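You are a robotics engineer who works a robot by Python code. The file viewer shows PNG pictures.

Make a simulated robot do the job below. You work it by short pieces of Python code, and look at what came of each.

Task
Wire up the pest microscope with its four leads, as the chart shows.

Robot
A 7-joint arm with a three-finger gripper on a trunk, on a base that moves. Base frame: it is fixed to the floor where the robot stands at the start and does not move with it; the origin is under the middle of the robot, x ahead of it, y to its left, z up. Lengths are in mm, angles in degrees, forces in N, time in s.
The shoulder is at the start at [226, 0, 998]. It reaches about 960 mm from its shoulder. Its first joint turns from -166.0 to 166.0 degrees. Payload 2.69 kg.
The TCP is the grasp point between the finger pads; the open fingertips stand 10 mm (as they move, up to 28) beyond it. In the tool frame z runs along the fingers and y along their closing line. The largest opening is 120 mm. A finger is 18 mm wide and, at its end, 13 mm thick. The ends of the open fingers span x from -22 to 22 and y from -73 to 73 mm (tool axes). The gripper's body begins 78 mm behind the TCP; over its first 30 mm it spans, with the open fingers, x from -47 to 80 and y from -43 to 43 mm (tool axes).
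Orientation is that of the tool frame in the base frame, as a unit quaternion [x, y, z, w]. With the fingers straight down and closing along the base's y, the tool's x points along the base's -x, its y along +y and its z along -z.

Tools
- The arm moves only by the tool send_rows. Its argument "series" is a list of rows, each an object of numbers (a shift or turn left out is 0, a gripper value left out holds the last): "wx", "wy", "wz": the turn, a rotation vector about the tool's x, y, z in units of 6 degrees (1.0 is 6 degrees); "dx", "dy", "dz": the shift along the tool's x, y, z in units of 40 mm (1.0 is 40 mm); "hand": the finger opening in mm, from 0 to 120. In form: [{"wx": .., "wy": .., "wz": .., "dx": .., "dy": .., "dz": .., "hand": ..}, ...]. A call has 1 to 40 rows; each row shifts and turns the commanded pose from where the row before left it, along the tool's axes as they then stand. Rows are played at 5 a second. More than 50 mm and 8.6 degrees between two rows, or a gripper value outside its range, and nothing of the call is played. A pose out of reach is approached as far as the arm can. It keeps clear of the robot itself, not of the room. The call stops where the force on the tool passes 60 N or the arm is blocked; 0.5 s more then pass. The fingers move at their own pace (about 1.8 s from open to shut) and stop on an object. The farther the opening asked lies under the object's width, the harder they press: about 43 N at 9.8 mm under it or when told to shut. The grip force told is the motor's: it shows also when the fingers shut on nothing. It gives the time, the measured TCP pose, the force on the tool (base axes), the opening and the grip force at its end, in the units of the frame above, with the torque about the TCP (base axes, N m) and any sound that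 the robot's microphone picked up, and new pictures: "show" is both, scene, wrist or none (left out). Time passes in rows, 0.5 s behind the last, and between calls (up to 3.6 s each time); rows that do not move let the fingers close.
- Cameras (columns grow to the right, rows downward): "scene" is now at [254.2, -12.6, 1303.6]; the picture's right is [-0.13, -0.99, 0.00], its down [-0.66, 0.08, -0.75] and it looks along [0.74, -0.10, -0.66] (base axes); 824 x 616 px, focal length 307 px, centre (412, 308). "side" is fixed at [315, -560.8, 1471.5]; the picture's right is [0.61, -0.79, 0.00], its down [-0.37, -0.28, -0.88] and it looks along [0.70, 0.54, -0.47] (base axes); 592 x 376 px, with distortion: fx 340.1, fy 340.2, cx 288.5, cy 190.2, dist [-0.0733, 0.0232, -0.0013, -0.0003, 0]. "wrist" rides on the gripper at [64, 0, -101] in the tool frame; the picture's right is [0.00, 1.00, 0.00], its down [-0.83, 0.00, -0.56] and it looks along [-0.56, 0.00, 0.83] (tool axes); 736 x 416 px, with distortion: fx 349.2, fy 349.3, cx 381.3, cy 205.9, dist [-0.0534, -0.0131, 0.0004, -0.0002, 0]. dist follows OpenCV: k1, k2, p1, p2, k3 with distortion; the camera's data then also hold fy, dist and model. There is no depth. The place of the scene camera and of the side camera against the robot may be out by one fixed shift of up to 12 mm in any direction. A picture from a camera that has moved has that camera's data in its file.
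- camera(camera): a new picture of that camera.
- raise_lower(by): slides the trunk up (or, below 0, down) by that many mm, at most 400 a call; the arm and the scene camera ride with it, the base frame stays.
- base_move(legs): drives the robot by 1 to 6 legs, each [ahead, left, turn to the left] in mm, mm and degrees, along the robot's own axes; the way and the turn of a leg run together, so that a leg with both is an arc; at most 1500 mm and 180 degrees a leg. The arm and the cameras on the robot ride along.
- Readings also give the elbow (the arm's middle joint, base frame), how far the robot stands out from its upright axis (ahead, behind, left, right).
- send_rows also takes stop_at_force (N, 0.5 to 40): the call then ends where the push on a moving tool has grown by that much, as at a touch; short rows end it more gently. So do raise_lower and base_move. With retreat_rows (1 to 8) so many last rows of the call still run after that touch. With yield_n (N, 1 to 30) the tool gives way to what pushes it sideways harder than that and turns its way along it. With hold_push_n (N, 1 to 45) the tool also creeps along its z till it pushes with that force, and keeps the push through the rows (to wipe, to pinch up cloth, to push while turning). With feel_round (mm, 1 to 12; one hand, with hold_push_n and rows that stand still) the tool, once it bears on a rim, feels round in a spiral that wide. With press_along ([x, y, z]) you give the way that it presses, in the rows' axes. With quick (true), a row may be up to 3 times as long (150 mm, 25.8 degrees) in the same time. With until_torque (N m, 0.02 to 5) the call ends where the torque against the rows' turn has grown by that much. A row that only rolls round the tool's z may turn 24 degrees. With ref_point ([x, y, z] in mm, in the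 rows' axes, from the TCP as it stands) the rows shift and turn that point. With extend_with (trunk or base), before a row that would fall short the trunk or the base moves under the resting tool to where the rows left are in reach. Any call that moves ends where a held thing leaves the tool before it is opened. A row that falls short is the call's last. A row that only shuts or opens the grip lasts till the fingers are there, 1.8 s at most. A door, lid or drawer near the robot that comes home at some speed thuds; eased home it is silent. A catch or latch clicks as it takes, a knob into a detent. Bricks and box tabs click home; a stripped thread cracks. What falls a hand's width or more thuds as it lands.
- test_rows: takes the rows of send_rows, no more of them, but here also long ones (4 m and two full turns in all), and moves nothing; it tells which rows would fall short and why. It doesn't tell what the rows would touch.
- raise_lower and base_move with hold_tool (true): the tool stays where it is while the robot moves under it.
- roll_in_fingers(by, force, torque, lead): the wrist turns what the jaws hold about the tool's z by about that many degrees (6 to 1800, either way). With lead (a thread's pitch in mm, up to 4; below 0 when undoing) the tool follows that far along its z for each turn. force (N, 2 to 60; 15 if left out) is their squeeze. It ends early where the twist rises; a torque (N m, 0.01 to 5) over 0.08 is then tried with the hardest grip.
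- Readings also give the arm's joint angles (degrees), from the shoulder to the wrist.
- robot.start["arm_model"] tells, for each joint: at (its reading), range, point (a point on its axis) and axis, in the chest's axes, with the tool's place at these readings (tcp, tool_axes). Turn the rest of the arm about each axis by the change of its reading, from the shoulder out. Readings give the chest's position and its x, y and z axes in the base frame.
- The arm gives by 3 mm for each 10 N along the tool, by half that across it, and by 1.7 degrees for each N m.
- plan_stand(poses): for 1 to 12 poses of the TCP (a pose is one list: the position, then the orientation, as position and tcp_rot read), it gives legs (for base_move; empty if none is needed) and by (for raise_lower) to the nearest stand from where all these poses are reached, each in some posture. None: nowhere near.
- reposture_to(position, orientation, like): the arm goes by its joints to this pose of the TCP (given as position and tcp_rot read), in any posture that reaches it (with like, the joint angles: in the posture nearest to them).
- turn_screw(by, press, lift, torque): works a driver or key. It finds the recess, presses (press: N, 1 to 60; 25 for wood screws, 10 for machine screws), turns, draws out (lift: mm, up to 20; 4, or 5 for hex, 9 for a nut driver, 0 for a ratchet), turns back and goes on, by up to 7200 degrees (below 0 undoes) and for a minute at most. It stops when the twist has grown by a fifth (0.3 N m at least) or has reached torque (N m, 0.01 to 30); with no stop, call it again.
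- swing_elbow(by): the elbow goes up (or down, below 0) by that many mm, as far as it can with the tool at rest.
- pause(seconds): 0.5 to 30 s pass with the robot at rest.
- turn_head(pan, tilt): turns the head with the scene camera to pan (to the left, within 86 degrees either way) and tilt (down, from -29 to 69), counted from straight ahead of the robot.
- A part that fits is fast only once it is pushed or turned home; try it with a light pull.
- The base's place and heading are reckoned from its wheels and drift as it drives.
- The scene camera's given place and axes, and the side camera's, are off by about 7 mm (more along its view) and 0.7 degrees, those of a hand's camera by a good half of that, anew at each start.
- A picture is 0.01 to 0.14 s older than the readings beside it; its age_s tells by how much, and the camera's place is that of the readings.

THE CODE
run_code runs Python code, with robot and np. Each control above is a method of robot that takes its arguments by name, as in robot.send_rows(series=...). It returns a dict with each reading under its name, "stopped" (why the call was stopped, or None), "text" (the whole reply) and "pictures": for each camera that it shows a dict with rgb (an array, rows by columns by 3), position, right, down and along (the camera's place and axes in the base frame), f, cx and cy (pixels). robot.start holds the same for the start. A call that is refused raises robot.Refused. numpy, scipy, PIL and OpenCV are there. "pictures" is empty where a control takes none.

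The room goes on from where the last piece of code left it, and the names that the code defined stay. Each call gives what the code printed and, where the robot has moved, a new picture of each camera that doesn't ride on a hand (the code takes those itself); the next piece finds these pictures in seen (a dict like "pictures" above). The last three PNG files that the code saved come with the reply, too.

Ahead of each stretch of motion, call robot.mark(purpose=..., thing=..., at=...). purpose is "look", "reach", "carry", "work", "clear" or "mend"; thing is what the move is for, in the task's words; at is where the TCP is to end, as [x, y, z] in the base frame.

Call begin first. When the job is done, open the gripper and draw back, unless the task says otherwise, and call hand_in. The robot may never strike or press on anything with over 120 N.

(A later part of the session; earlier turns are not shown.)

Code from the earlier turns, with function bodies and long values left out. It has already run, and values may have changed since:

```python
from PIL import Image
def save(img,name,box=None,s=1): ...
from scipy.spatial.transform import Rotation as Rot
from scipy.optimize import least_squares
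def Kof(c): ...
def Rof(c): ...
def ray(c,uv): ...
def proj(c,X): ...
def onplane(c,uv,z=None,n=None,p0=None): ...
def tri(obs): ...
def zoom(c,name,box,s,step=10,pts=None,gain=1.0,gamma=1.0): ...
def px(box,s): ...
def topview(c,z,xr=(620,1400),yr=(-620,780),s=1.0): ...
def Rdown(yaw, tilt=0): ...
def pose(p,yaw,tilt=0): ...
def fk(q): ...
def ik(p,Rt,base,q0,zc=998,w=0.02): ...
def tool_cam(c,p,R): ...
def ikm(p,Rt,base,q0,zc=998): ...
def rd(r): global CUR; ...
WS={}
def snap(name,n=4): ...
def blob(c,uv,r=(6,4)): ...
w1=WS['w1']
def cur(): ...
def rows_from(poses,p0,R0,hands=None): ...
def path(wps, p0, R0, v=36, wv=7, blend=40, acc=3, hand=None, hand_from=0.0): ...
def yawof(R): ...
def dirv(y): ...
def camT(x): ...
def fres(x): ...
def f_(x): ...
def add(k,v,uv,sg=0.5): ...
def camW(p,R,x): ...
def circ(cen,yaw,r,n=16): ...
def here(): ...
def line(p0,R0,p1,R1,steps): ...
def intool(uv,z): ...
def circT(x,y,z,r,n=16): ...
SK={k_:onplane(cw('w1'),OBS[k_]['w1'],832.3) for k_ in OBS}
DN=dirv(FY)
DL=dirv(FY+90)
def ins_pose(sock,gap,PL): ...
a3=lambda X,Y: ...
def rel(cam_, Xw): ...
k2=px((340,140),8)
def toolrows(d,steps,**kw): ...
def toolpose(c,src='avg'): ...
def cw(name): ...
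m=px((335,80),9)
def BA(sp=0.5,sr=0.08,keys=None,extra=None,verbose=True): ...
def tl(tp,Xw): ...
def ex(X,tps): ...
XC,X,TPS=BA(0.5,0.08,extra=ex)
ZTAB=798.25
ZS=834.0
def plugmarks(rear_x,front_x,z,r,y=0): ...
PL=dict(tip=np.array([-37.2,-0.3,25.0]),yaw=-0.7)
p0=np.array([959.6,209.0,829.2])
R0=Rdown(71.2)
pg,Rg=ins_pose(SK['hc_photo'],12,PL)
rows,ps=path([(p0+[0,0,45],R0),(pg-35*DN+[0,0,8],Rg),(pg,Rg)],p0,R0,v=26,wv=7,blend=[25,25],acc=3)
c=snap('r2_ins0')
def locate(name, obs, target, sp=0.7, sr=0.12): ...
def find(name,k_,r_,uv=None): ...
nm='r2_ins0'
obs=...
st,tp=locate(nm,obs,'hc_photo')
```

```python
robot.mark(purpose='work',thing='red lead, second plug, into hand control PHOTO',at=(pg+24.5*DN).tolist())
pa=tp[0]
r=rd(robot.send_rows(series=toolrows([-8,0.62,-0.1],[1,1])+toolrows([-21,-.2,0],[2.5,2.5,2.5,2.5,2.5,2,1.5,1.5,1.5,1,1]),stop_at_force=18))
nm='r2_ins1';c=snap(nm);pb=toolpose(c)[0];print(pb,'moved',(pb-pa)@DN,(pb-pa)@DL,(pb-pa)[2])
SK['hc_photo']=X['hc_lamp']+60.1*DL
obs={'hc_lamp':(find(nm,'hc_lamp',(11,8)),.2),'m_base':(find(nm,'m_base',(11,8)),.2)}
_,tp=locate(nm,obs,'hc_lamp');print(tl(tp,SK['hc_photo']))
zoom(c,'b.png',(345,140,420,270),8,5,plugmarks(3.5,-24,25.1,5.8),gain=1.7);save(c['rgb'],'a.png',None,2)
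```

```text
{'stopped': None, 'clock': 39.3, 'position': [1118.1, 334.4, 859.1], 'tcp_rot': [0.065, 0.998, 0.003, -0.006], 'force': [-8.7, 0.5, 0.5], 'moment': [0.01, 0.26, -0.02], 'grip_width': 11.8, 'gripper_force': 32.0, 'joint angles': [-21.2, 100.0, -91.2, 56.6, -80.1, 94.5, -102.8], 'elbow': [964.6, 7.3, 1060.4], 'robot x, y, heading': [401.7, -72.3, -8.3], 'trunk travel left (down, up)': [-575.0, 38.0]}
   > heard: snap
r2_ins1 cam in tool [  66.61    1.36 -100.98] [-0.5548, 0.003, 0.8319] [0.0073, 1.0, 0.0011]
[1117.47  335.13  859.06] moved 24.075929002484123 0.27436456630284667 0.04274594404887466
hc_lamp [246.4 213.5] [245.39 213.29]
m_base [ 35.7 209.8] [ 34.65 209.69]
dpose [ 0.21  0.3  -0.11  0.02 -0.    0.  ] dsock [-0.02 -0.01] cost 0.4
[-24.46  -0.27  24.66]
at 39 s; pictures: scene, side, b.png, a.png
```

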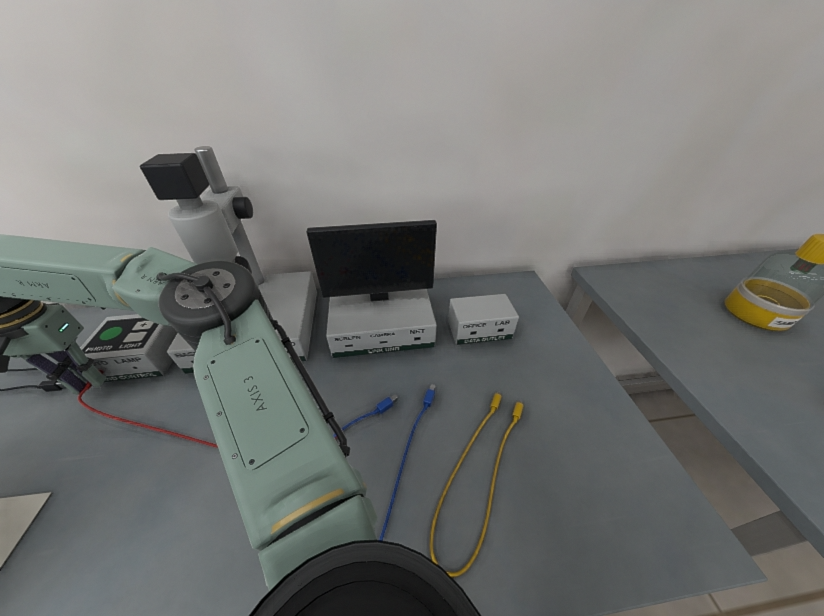

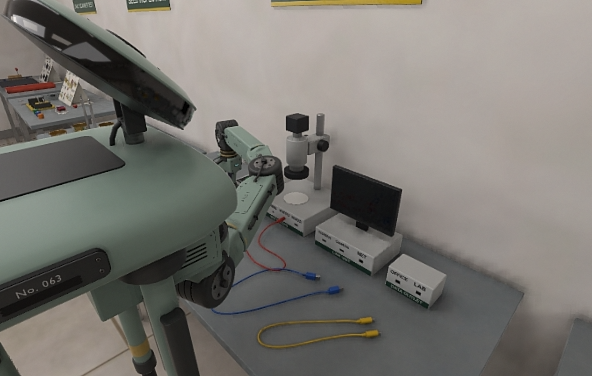

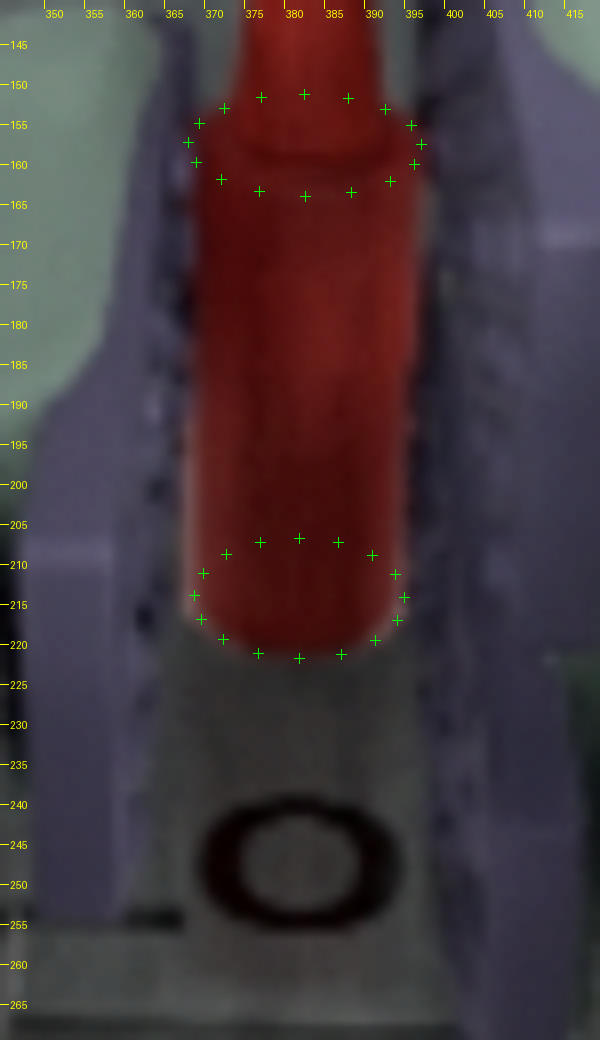

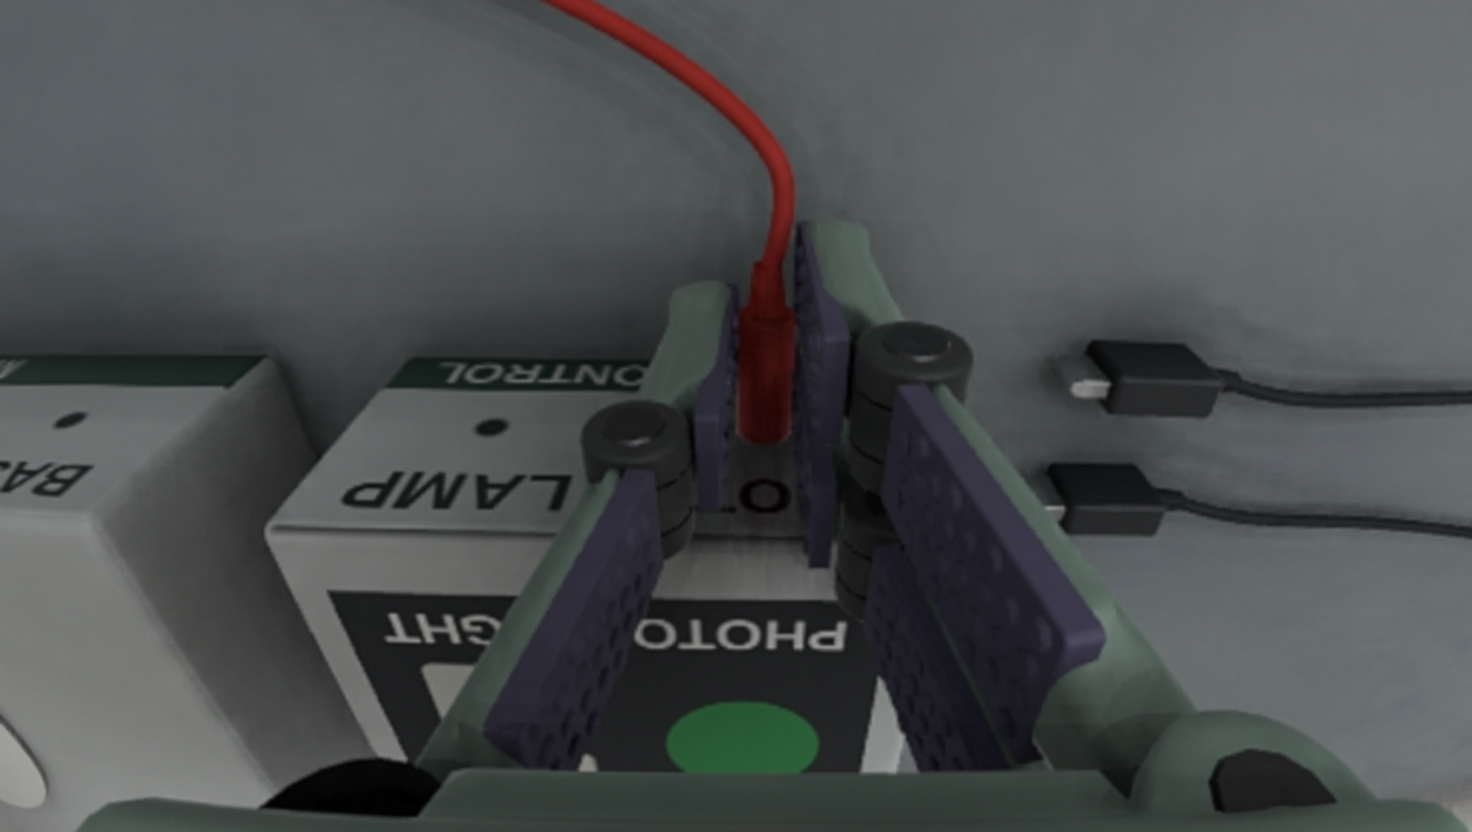

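```python
robot.mark(purpose='work',thing='red lead, second plug: light pull',at=(pb-1*DN).tolist())
r=rd(robot.send_rows(series=toolrows([5.5,0,0],[2,2,1.5])+[{},{}]))
nm='r2_pull';c=snap(nm,8);print(find(nm,'hc_lamp',(11,8)))
zoom(c,'a.png',(505,155,645,280),10,10,gain=1.7,gamma=0.75)
ims=[zoom(WS['r1_pull'],None,(220,195,280,230),14,10,gain=1.8,gamma=.6),zoom(WS['r1_ins0'],None,(226,243,286,278),14,10,gain=1.8,gamma=.6),zoom(w1,None,(230,143,290,168),14,10,gain=1.5,gamma=.6),zoom(w1,None,(85,143,145,168),14,10,gain=1.5,gamma=.6)]
im=Image.new('RGB',(1700,860));im.paste(ims[0],(0,0));im.paste(ims[1],(850,0));im.paste(ims[2],(0,500));im.paste(ims[3],(850,500));im.save('b.png')
ims=[zoom(w1,None,(205,0,295,85),10,10,gain=1.8,gamma=.8),zoom(seen['scene'],None,(365,375,445,420),10,10,gain=1.5),zoom(seen['side'],None,(290,262,355,305),12,10,gain=1.5)]
im=Image.new('RGB',(1720,980));im.paste(ims[0],(0,0));im.paste(ims[1],(910,0));im.paste(ims[2],(910,460));im.save('c.png')
```

```text
{'stopped': None, 'clock': 40.4, 'position': [1118.0, 334.5, 858.8], 'tcp_rot': [0.066, 0.998, 0.002, -0.002], 'force': [2.7, 0.1, -2.6], 'moment': [-0.04, 0.02, 0.03], 'grip_width': 11.8, 'gripper_force': 32.2, 'joint angles': [-21.0, 100.2, -91.3, 57.4, -80.5, 94.2, -102.0], 'elbow': [963.7, 6.5, 1061.0], 'robot x, y, heading': [401.7, -72.3, -8.3], 'trunk travel left (down, up)': [-575.0, 38.0]}
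   > mean force: [1.54, 0.48, -2.53]
r2_pull cam in tool [  66.6     1.07 -100.51] [-0.5565, 0.0016, 0.8309] [0.0026, 1.0001, -0.0002]
hc_lamp [246.8 213.8] [245.32 213.74]
[245.32 213.74]
at 40 s; pictures: scene, side, a.png, b.png, c.png
```

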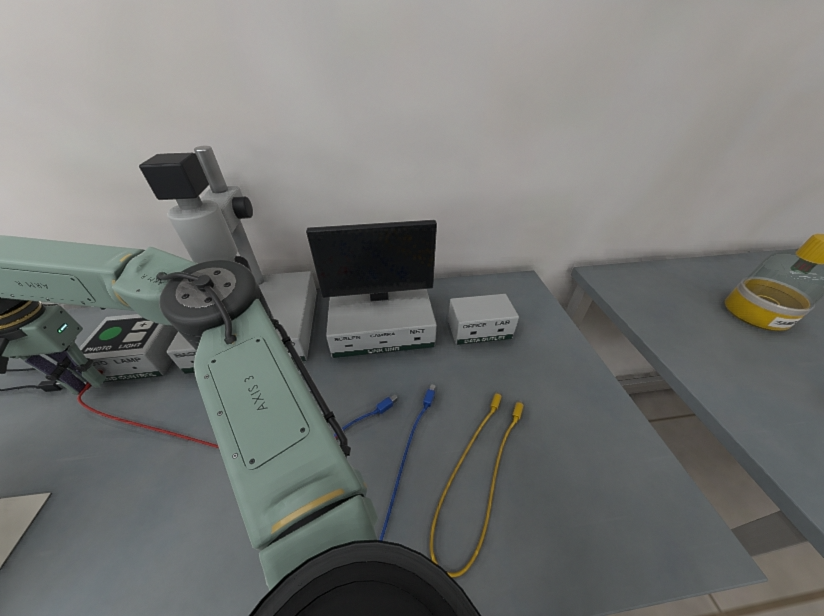

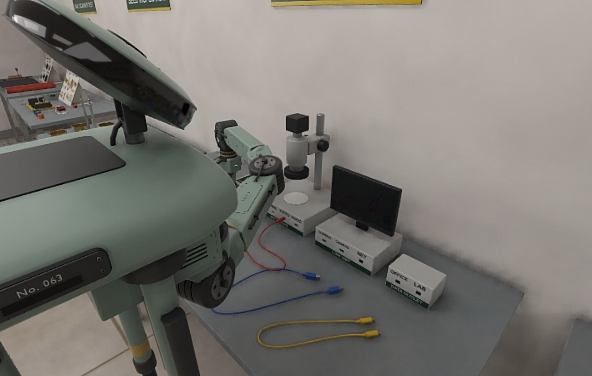

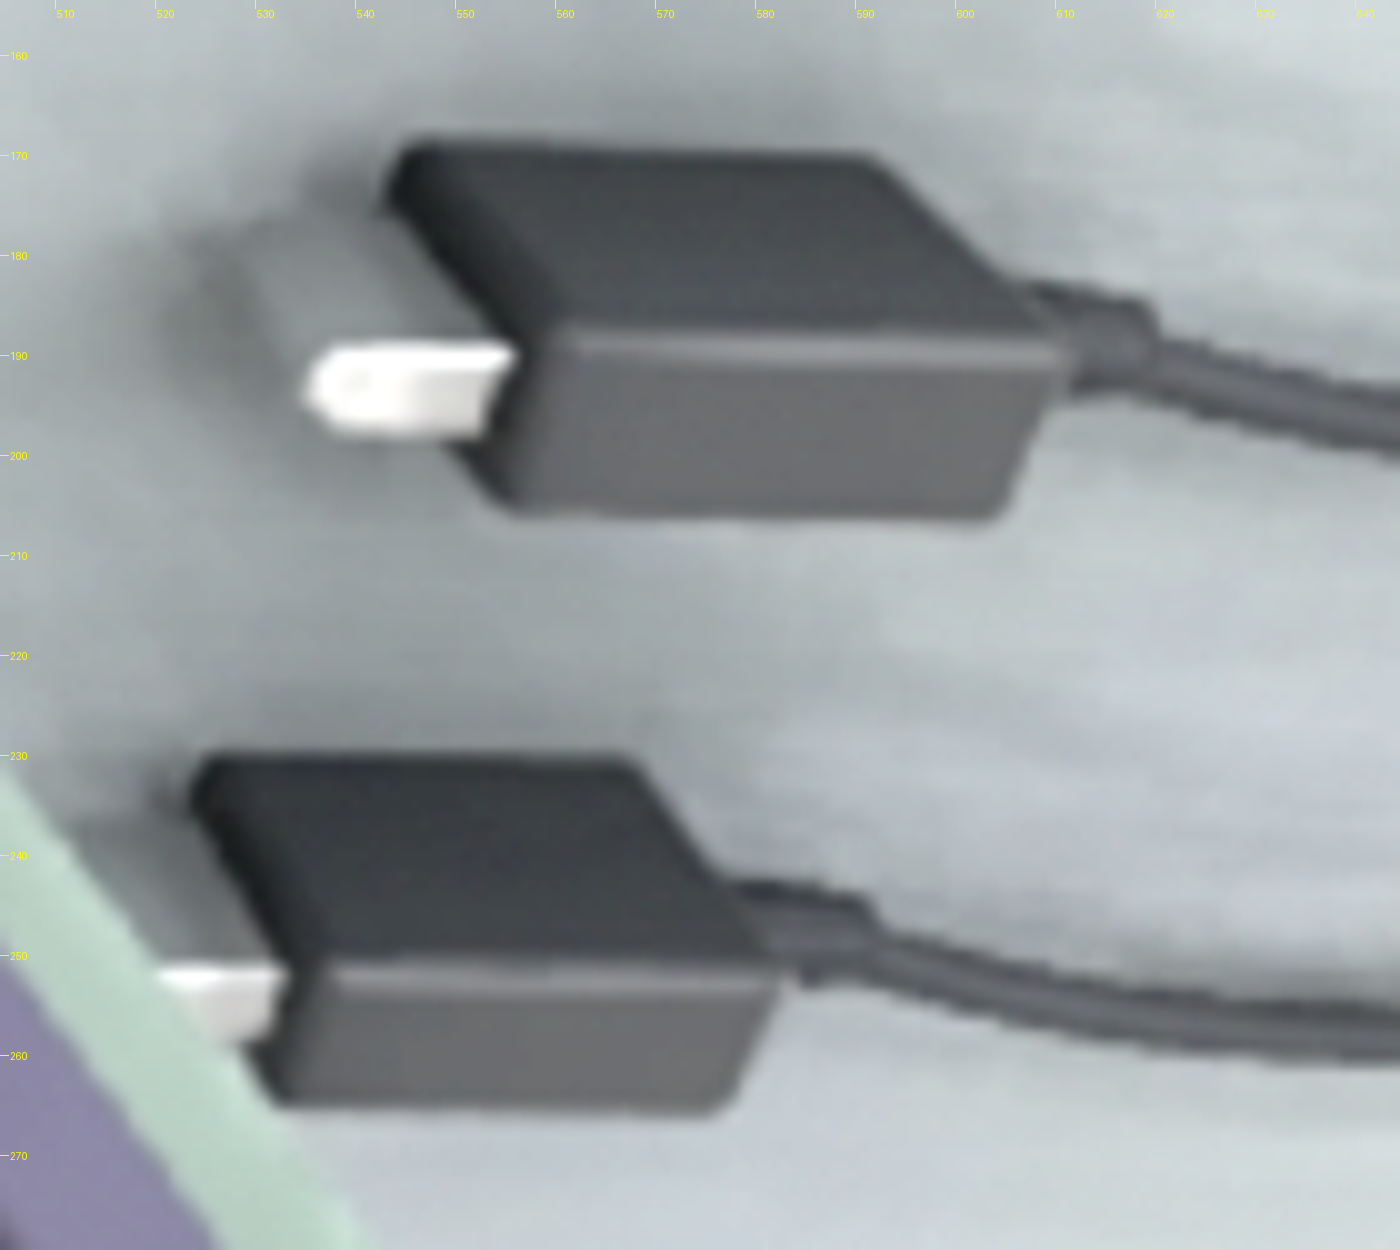

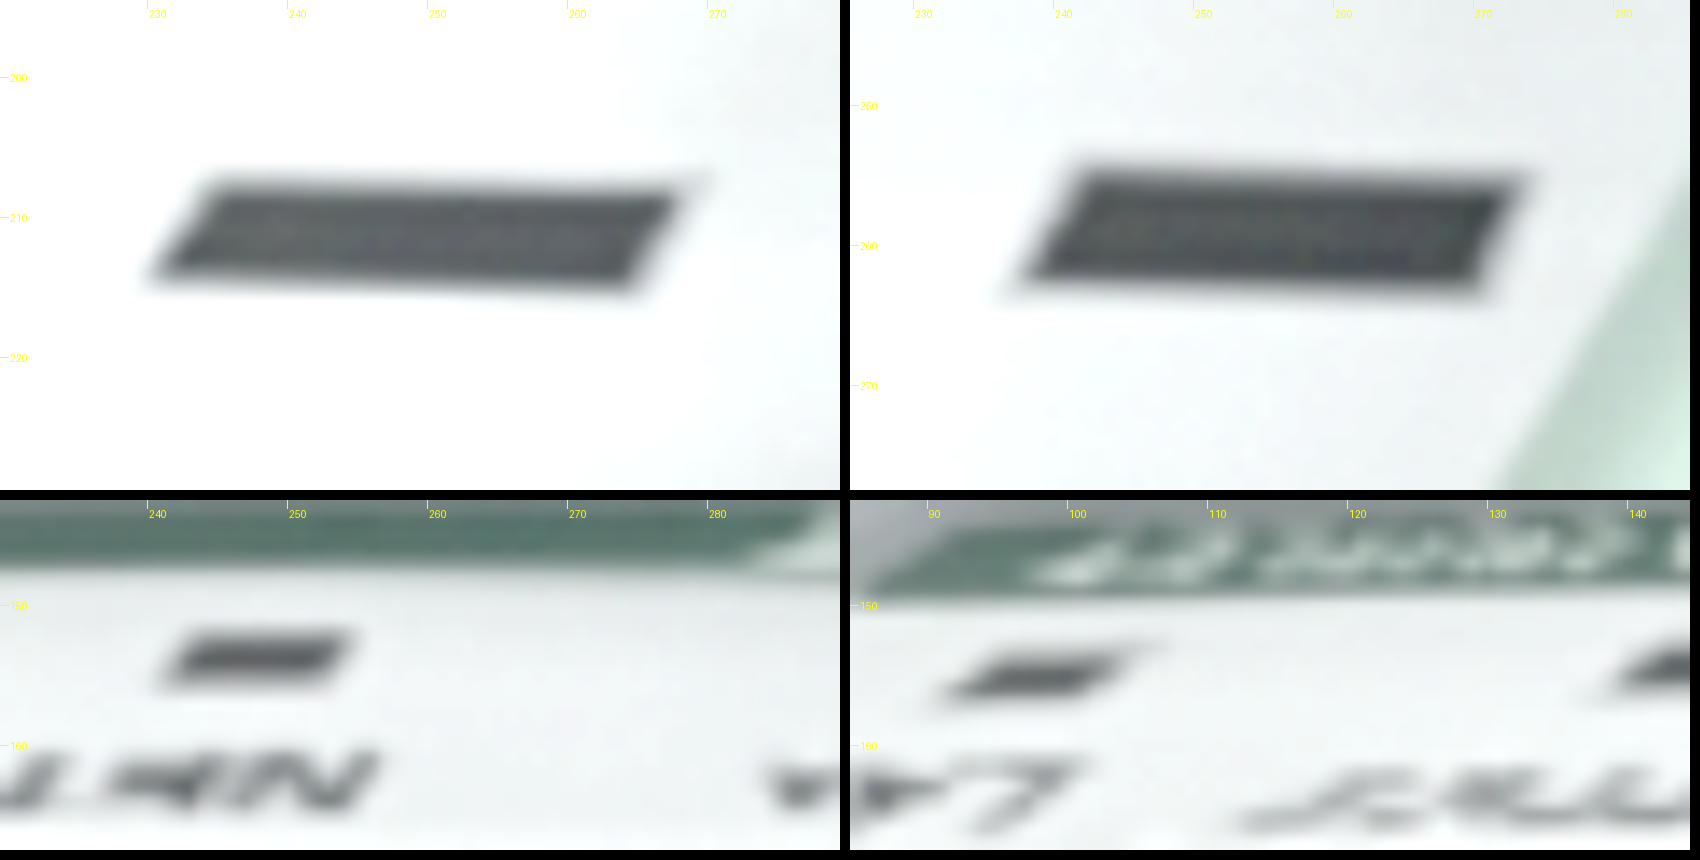

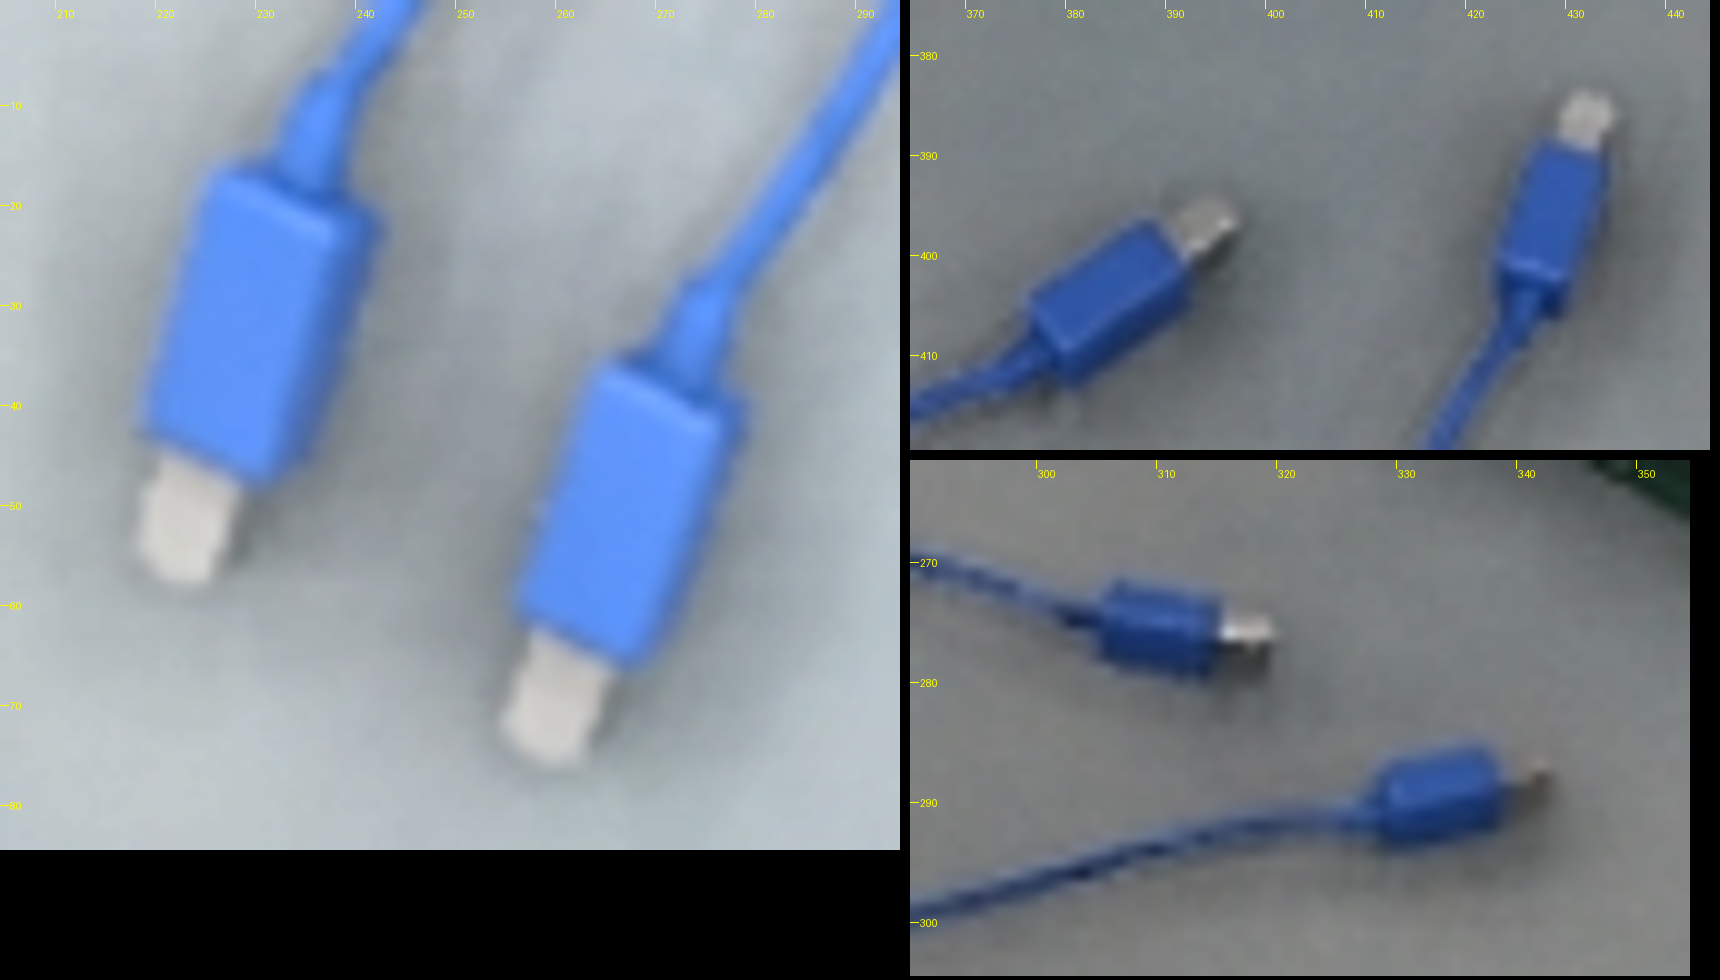

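```python
def boxpts(cen,yaw,L,Wd,H):
    a,b=dirv(yaw),dirv(yaw+90)
    return {n:cen+sx*L/2*a+sy*Wd/2*b+[0,0,sz*H/2] for n,(sx,sy,sz) in dict(flt=(1,1,1),frt=(1,-1,1),rlt=(-1,1,1),rrt=(-1,-1,1),flb=(1,1,-1),frb=(1,-1,-1),rlb=(-1,1,-1),rrb=(-1,-1,-1)).items()}
def fitbox(obs,x0,fix=None):
    def mk(x):
        L,Wd,H=fix if fix is not None else x[3:6]
        return boxpts(np.array([x[0],x[1],ZTAB+H/2]),x[2],L,Wd,H)
    def fun(x):
        B=mk(x);return np.concatenate([proj(cm,B[n])-uv for cm,d in obs for n,uv in d.items()])
    s=least_squares(fun,x0 if fix is None else x0[:3]);print('box',s.x,'maxres',np.abs(s.fun).max().round(1));return s.x
q1=px((500,190),10);q2=px((505,155),10)
cA=cw('r2_ins0');cB=cw('r2_pull')
BK1=fitbox([(cA,dict(frb=q1(352,172),rrb=q1(793,180),frt=q1(478,385),rrt=q1(958,392),flt=q1(428,532),rlt=q1(893,543))),
        (cB,dict(frb=q2(410,138),rrb=q2(872,152),frt=q2(555,338),rrt=q2(1068,350),flt=q2(512,518),rlt=q2(1000,523)))],[1150,430,-100,27,11,20])
BK2=fitbox([(cA,dict(rrb=q1(572,703),rrt=q1(712,930),rlt=q1(655,1056))),
        (cB,dict(frb=q2(207,752),rrb=q2(635,755),frt=q2(322,973),rrt=q2(785,978),flt=q2(280,1110),rlt=q2(727,1120)))],[1190,430,-100,27,11,20])
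q3=px((205,0),10);q4=lambda X_,Y_:px((365,375),10)(X_-910,Y_)
BL2=fitbox([(cw('w1'),dict(rrt=q3(212,172),rlt=q3(342,228),frt=q3(138,435),flt=q3(265,488),rlb=q3(388,215),flb=q3(312,465)))],[930,-245,-35,27,12,16])
cS=cw('r1_pull');pl=dict(n=DN,p0=SK['m_video'])
for cS,pts in[(cw('r1_pull'),[px((220,195),14)(*p) for p in[(205,178),(697,185),(148,283),(640,296)]]),(cw('w1'),[px((230,143),14)(p[0],p[1]-500) for p in[(190,632),(355,632),(158,685),(325,685)]])]:
    Q=np.array([onplane(cS,u,**pl) for u in pts]);print('socket w',(Q[1]-Q[0])@DL,(Q[3]-Q[2])@DL,'h',Q[2,2]-Q[0,2],Q[3,2]-Q[1,2])
zt=ZTAB+BK1[5]/2+7
print('blk metal',np.linalg.norm(onplane(cB,q2(500,342),zt)-onplane(cB,q2(480,437),zt)),np.linalg.norm(onplane(cB,q2(500,390),zt)-onplane(cB,q2(302,390),zt)))
zt=ZTAB+14;print('blue metal',np.linalg.norm(onplane(cw('w1'),q3(145,490),zt)-onplane(cw('w1'),q3(232,525),zt)),np.linalg.norm(onplane(cw('w1'),q3(200,465),zt)-onplane(cw('w1'),q3(172,582),zt)))
```

```text
box [1154.86  430.3   -98.36   26.09   10.24   19.85] maxres 1.5
box [1194.29  423.66  -99.04   26.79   10.33   19.85] maxres 1.2
box [ 933.82 -248.7   -35.51   27.19   12.96   14.41] maxres 0.4
socket w 15.821143516863252 15.431296089030015 h 5.823723712082028 6.138825970556354
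socket w 13.699727671624142 13.57978790754464 h 9.979388091906685 9.966477549693082
blk metal 5.515565138497883 10.061385754374795
blue metal 9.097843696432106 12.589399416449057
at 40 s; pictures: none, as the robot has not moved
```

```python
g_=px((50,0),6);c=cw('w1');zy=ZTAB+6.7
fr=onplane(c,g_(368,155),zy);re=onplane(c,g_(418,12),zy);tp1=onplane(c,g_(352,198),zy)
d=tp1-re;yy=np.degrees(np.arctan2(d[1],d[0]));print(fr,re,tp1,yy,np.linalg.norm(fr-re),np.linalg.norm(onplane(c,g_(345,80),zy)-onplane(c,g_(432,105),zy)))
print('yel2 front',onplane(c,g_(162,32),zy))
gy=fr-24*dirv(yy);gy[2]=880
p0=np.array([1116.8,334.8,859.3]);R0=Rdown(-7.6)
rows,ps=path([(p0-15*DN+[0,0,70],R0),((gy[0]+15,gy[1]+40,935),Rdown(yy+3)),(gy,Rdown(yy))],p0,R0,v=44,blend=[40,40])
print(len(rows),robot.test_rows(series=rows)['text'],gy)
```

```text
[ 904.04 -373.67  804.95] [ 884.79 -353.78  804.95] [ 909.98 -380.13  804.95] -46.30033577449855 27.675761173148008 15.839132460227502
yel2 front [ 876.23 -403.12  804.95]
22 every row is in reach [ 887.46 -356.31  880.  ]
at 40 s; pictures: scene, side
```

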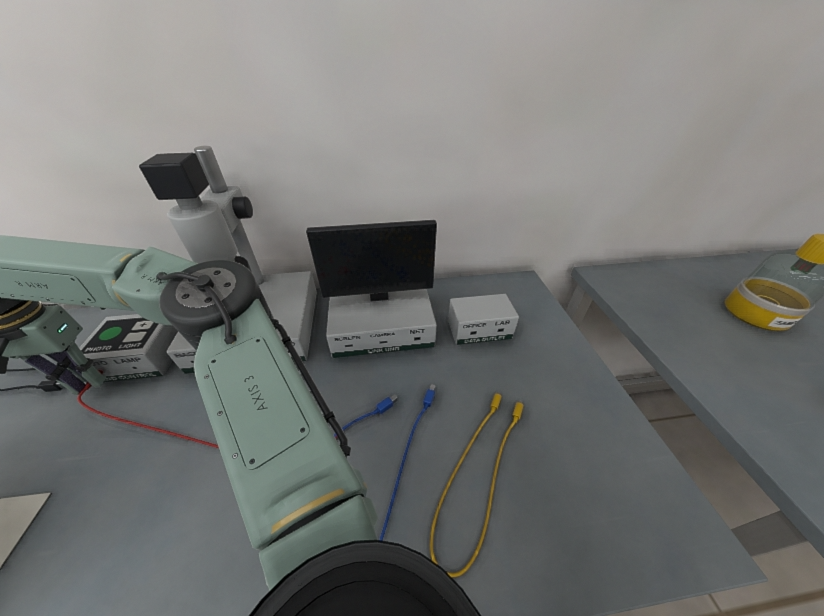

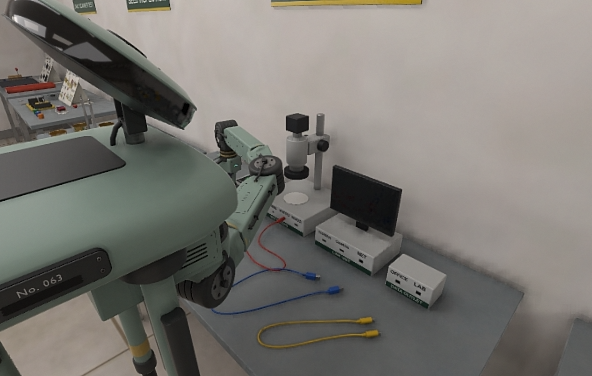

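```python
robot.mark(purpose='clear',thing='red lead, second plug',at=ps[3][0].tolist())
r=rd(robot.send_rows(series=[dict(hand=22),dict(hand=31)]))
robot.mark(purpose='reach',thing='yellow lead, first plug',at=gy.tolist())
r=rd(robot.send_rows(series=rows+[{}]));CMD=(gy,Rdown(yy))
c=snap('y1_pre');print(gy,toolpose(c)[0]);save(c['rgb'],'a.png',None,2);zoom(c,'b.png',(335,80,435,215),9,5,gain=1.5)
```

```text
{'stopped': None, 'clock': 41.6, 'position': [1116.3, 335.0, 860.4], 'tcp_rot': [0.066, 0.998, 0.002, -0.002], 'force': [-0.5, 0.9, 0.4], 'moment': [0.02, 0.03, 0.02], 'grip_width': 30.4, 'gripper_force': 0.1, 'joint angles': [-21.0, 100.3, -91.3, 57.5, -80.4, 94.3, -101.9], 'elbow': [965.0, 8.4, 1061.1], 'robot x, y, heading': [401.6, -72.3, -8.3], 'trunk travel left (down, up)': [-575.0, 38.0]}
   > mean force: [0.5, -0.03, -0.54]
{'stopped': None, 'clock': 46.6, 'position': [886.2, -357.4, 877.3], 'tcp_rot': [0.391, 0.92, 0.003, -0.003], 'force': [0.8, 0.1, -0.7], 'moment': [0.0, -0.01, 0.0], 'grip_width': 30.4, 'gripper_force': 0.0, 'joint angles': [101.1, 99.0, -74.6, 127.5, -73.0, 96.6, -113.6], 'elbow': [539.9, -446.9, 1061.1], 'robot x, y, heading': [401.6, -72.3, -8.3], 'trunk travel left (down, up)': [-575.0, 38.0]}
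y1_pre cam in tool [  66.13   -1.3  -102.59] [-0.5563, -0.0008, 0.8309] [0.0028, 1.0, 0.0028]
[ 887.46 -356.31  880.  ] [ 885.28 -357.76  878.11]
at 47 s; pictures: scene, side, a.png, b.png
```

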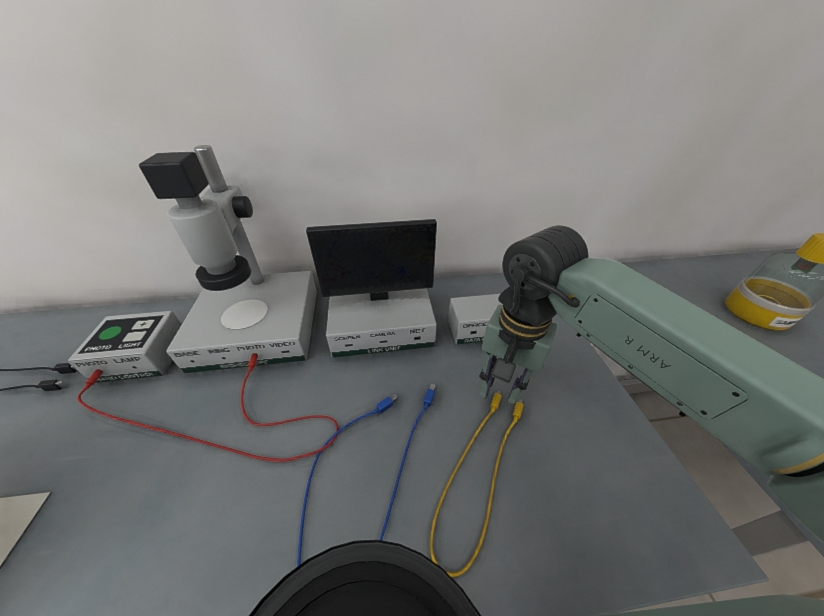

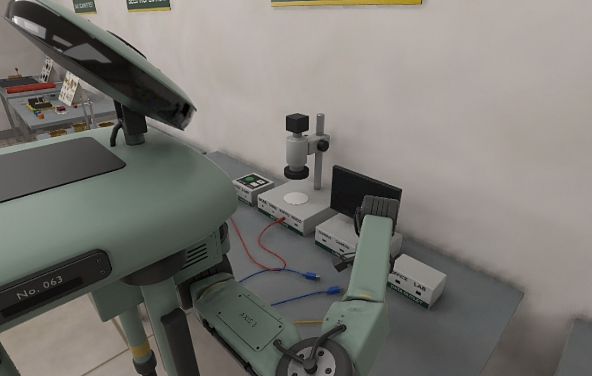

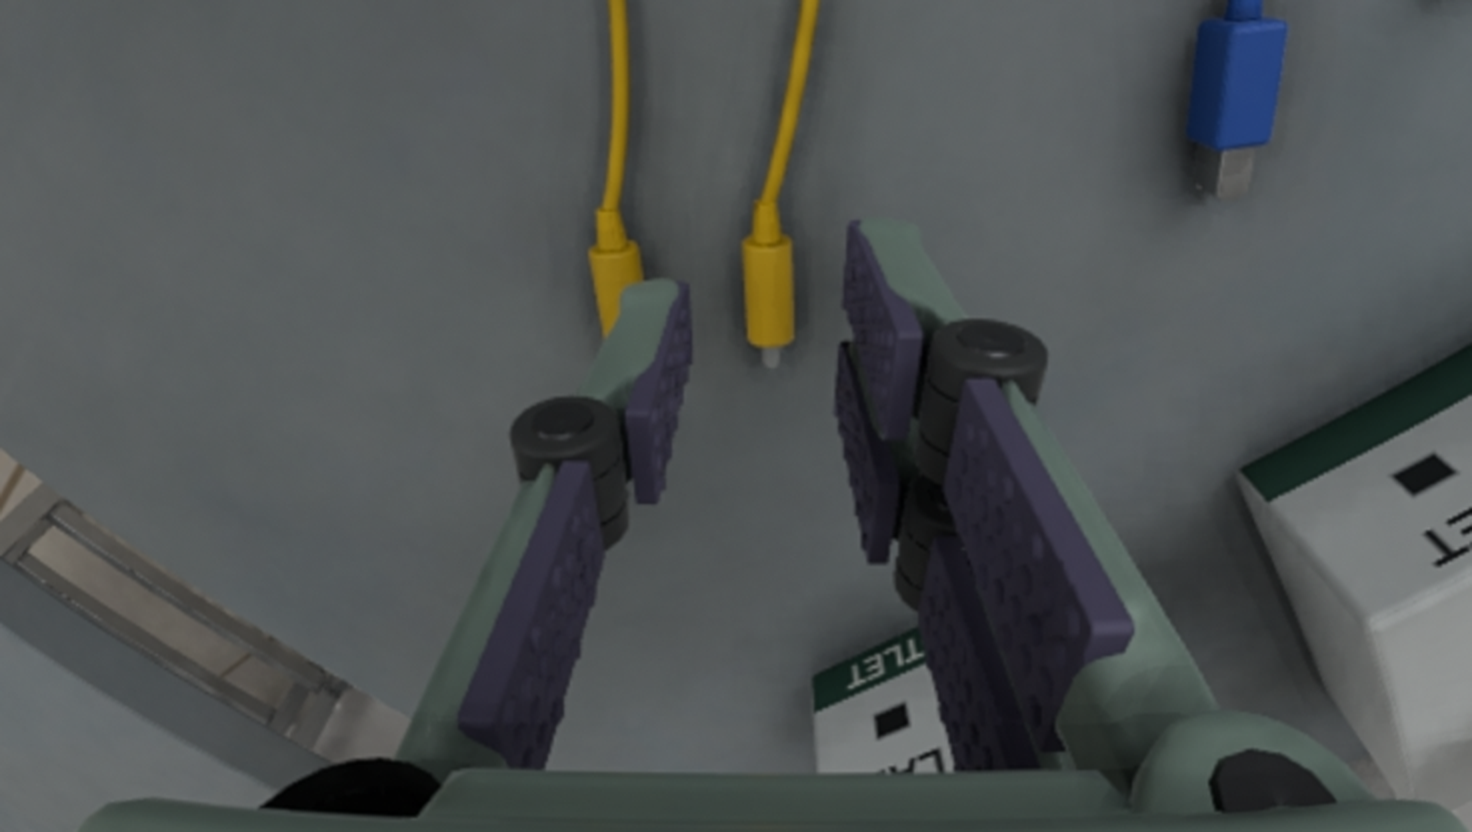

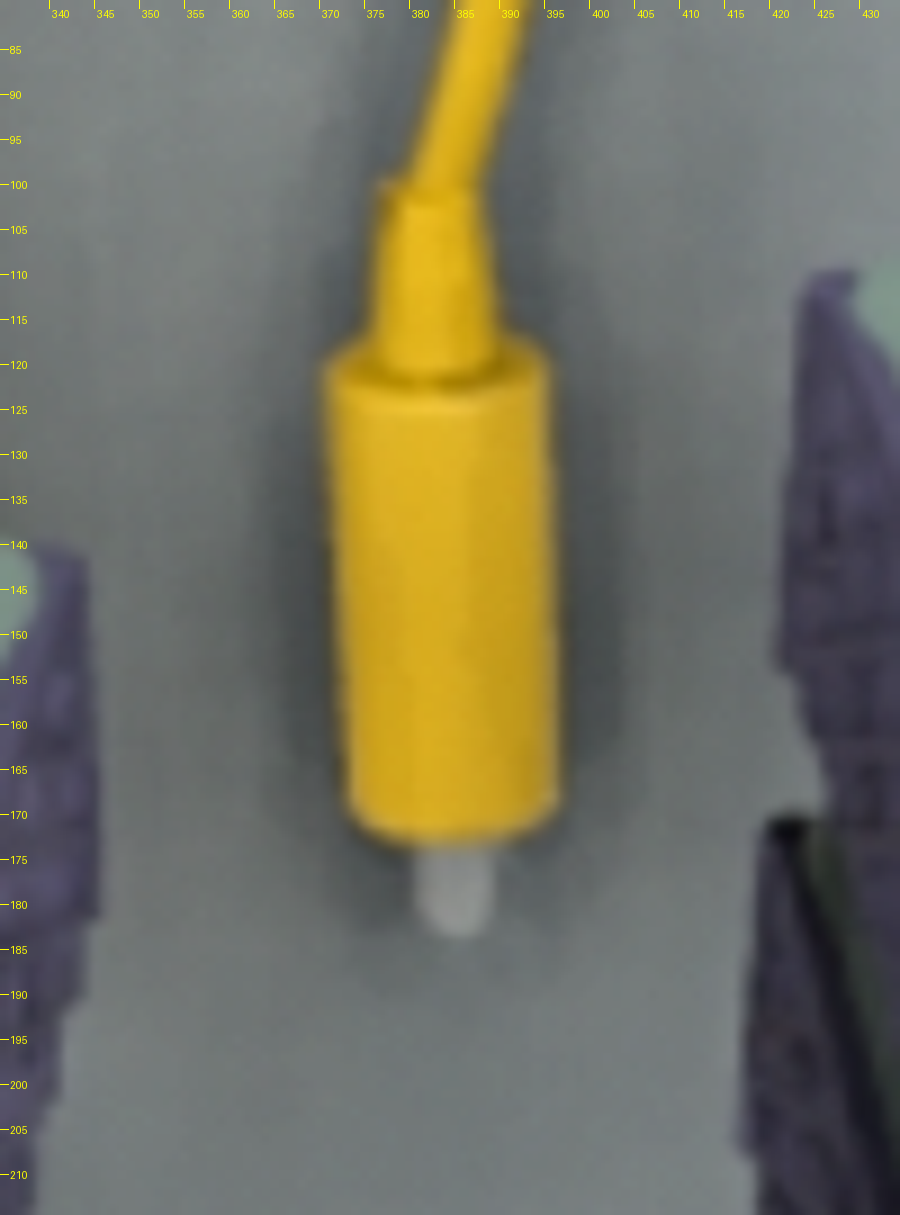

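```python
nm='y1_pre';c=cw(nm)
for k_,r_ in (('l_net',(19,14)),('o_lab',(13,13))):
    SK[k_][2]=ZS;u=find(nm,k_,r_);add(k_,nm,u,.3)
zy=ZTAB+6.6
rear=onplane(c,m(437,372),zy);front=onplane(c,m(454,797),zy);tip=onplane(c,m(458,925),zy)
d=tip-rear;yy=np.degrees(np.arctan2(d[1],d[0]));print(rear,front,tip,yy,np.linalg.norm(front-rear),np.linalg.norm(tip-front),'dia',np.linalg.norm(onplane(c,m(333,580),zy)-onplane(c,m(557,580),zy)))
print('yel2 rear',onplane(c,(307.5,124),zy),'boot',onplane(c,(304,105),zy))
g=front-24.0*dirv(yy);g[2]=829.5
p0,R0=toolpose(WS[nm]);print(p0,g,np.degrees((R0*Rdown(yawof(R0)).inv()).as_rotvec()))
rows=rows_from(line(p0,R0,g,Rdown(yy),[6,11,13,10,5,2.5,1]),p0,R0)
robot.mark(purpose='reach',thing='yellow lead, first plug',at=g.tolist())
r=rd(robot.send_rows(series=rows))
c=snap('y1_down');print(toolpose(c)[0])
zoom(c,'b.png',(335,120,435,250),9,5,plugmarks(3.5,-24,829.5-zy,6.6),gain=1.5)
```

```text
l_net [710.8 235.6] [711.46 236.76]
o_lab [443.6 359.5] [445.35 359.88]
[ 884.39 -356.08  804.85] [ 904.34 -374.83  804.85] [ 910.94 -381.13  804.85] -43.32666399826388 27.387130143955616 9.118770747647917 dia 13.386866987129775
yel2 rear [ 857.33 -384.79  804.85] boot [ 849.81 -378.08  804.85]
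[ 885.28 -357.76  878.11] [ 886.89 -358.36  829.5 ] [ 0.36  0.25 -0.  ]
{'stopped': None, 'clock': 48.3, 'position': [889.4, -356.3, 828.5], 'tcp_rot': [0.372, 0.928, -0.001, 0.001], 'force': [0.5, 0.1, -1.0], 'moment': [0.0, -0.02, 0.0], 'grip_width': 30.4, 'gripper_force': 0.0, 'joint angles': [100.9, 95.7, -80.9, 129.7, -80.0, 93.4, -115.1], 'elbow': [540.1, -457.0, 1036.4], 'robot x, y, heading': [401.6, -72.3, -8.3], 'trunk travel left (down, up)': [-575.0, 38.0]}
y1_down cam in tool [  65.91   -1.92 -102.17] [-0.5542, -0.0004, 0.8324] [0.0031, 1.0, 0.0025]
[ 888.28 -356.88  829.02]
at 48 s; pictures: scene, side, b.png
```

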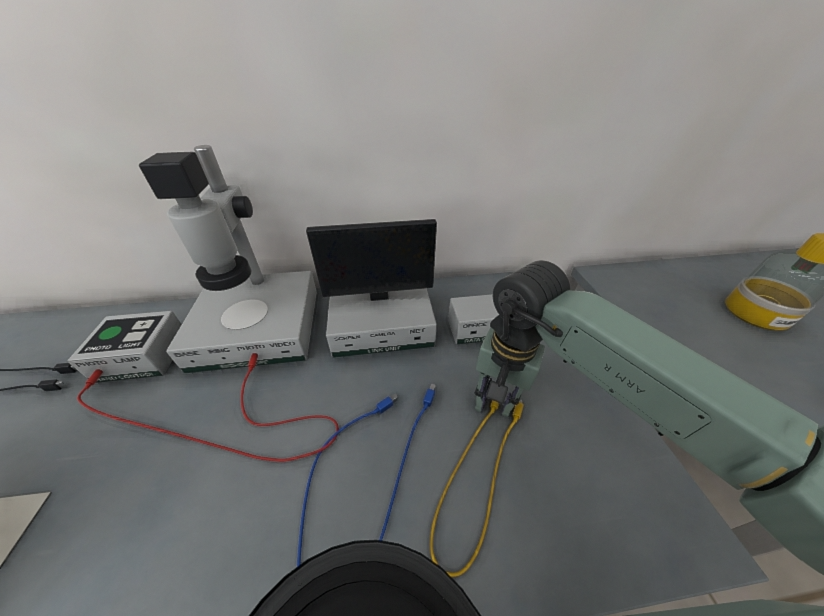

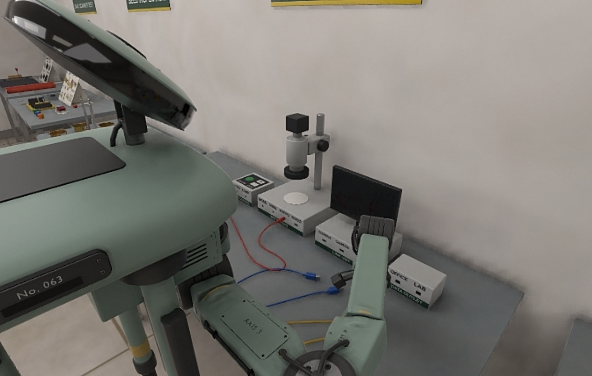

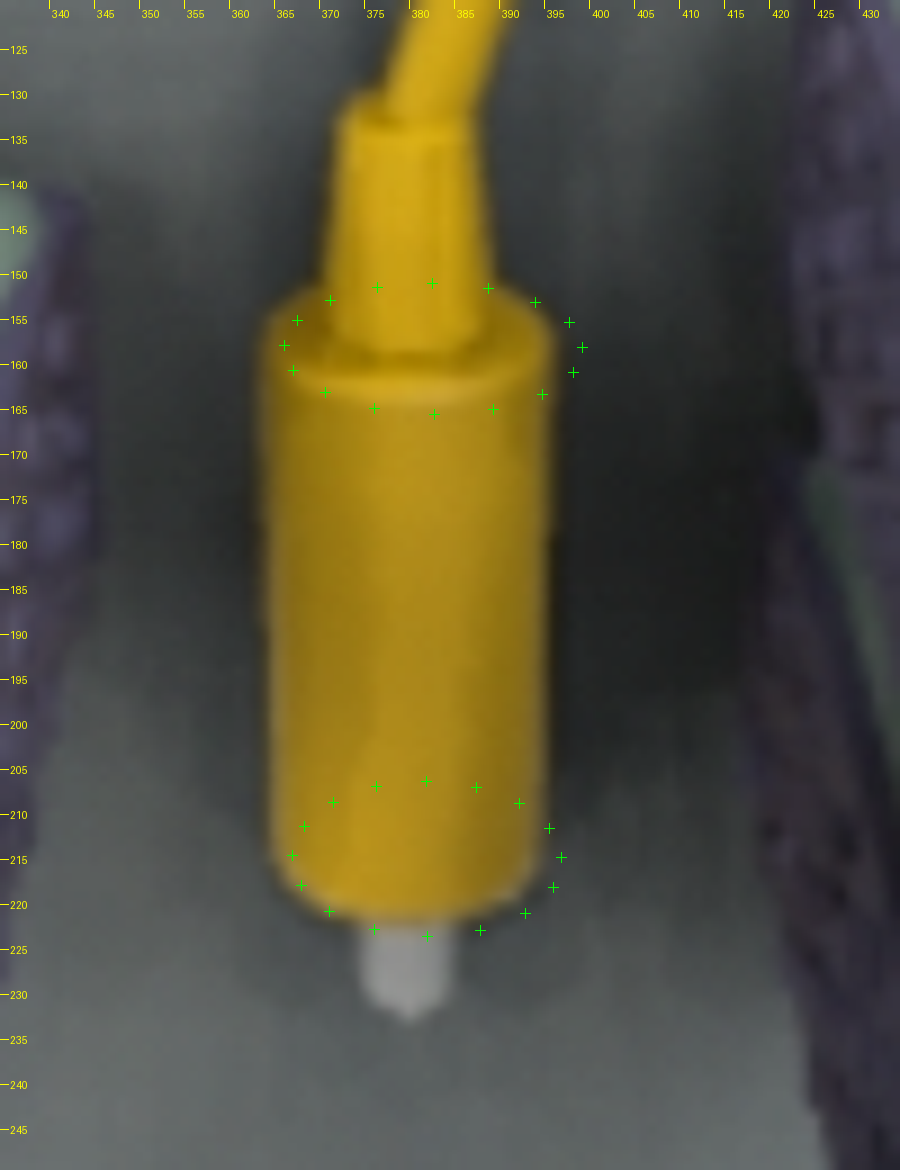

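```python
r=rd(robot.send_rows(series=[dict(hand=19),dict(hand=4.5),{}]))
c=snap('y1_grip');print(toolpose(c)[0])
zoom(c,'b.png',(335,120,435,250),9,5,plugmarks(3.7,-23.6,24.4,6.6),gain=1.7)
```

```text
{'stopped': None, 'clock': 49.9, 'position': [889.5, -356.3, 828.4], 'tcp_rot': [0.372, 0.928, -0.001, 0.001], 'force': [0.1, 0.8, -0.4], 'moment': [-0.01, -0.01, -0.03], 'grip_width': 12.8, 'gripper_force': 26.2, 'joint angles': [100.9, 95.7, -81.0, 129.7, -80.0, 93.4, -115.1], 'elbow': [540.1, -457.0, 1036.4], 'robot x, y, heading': [401.6, -72.3, -8.3], 'trunk travel left (down, up)': [-575.0, 38.0]}
   > mean force: [-0.17, -0.12, -0.09]
y1_grip cam in tool [  65.98   -1.85 -102.17] [-0.5542, -0.0003, 0.8324] [0.0031, 1.0, 0.0023]
[ 888.38 -356.83  828.92]
at 50 s; pictures: scene, side, b.png
```

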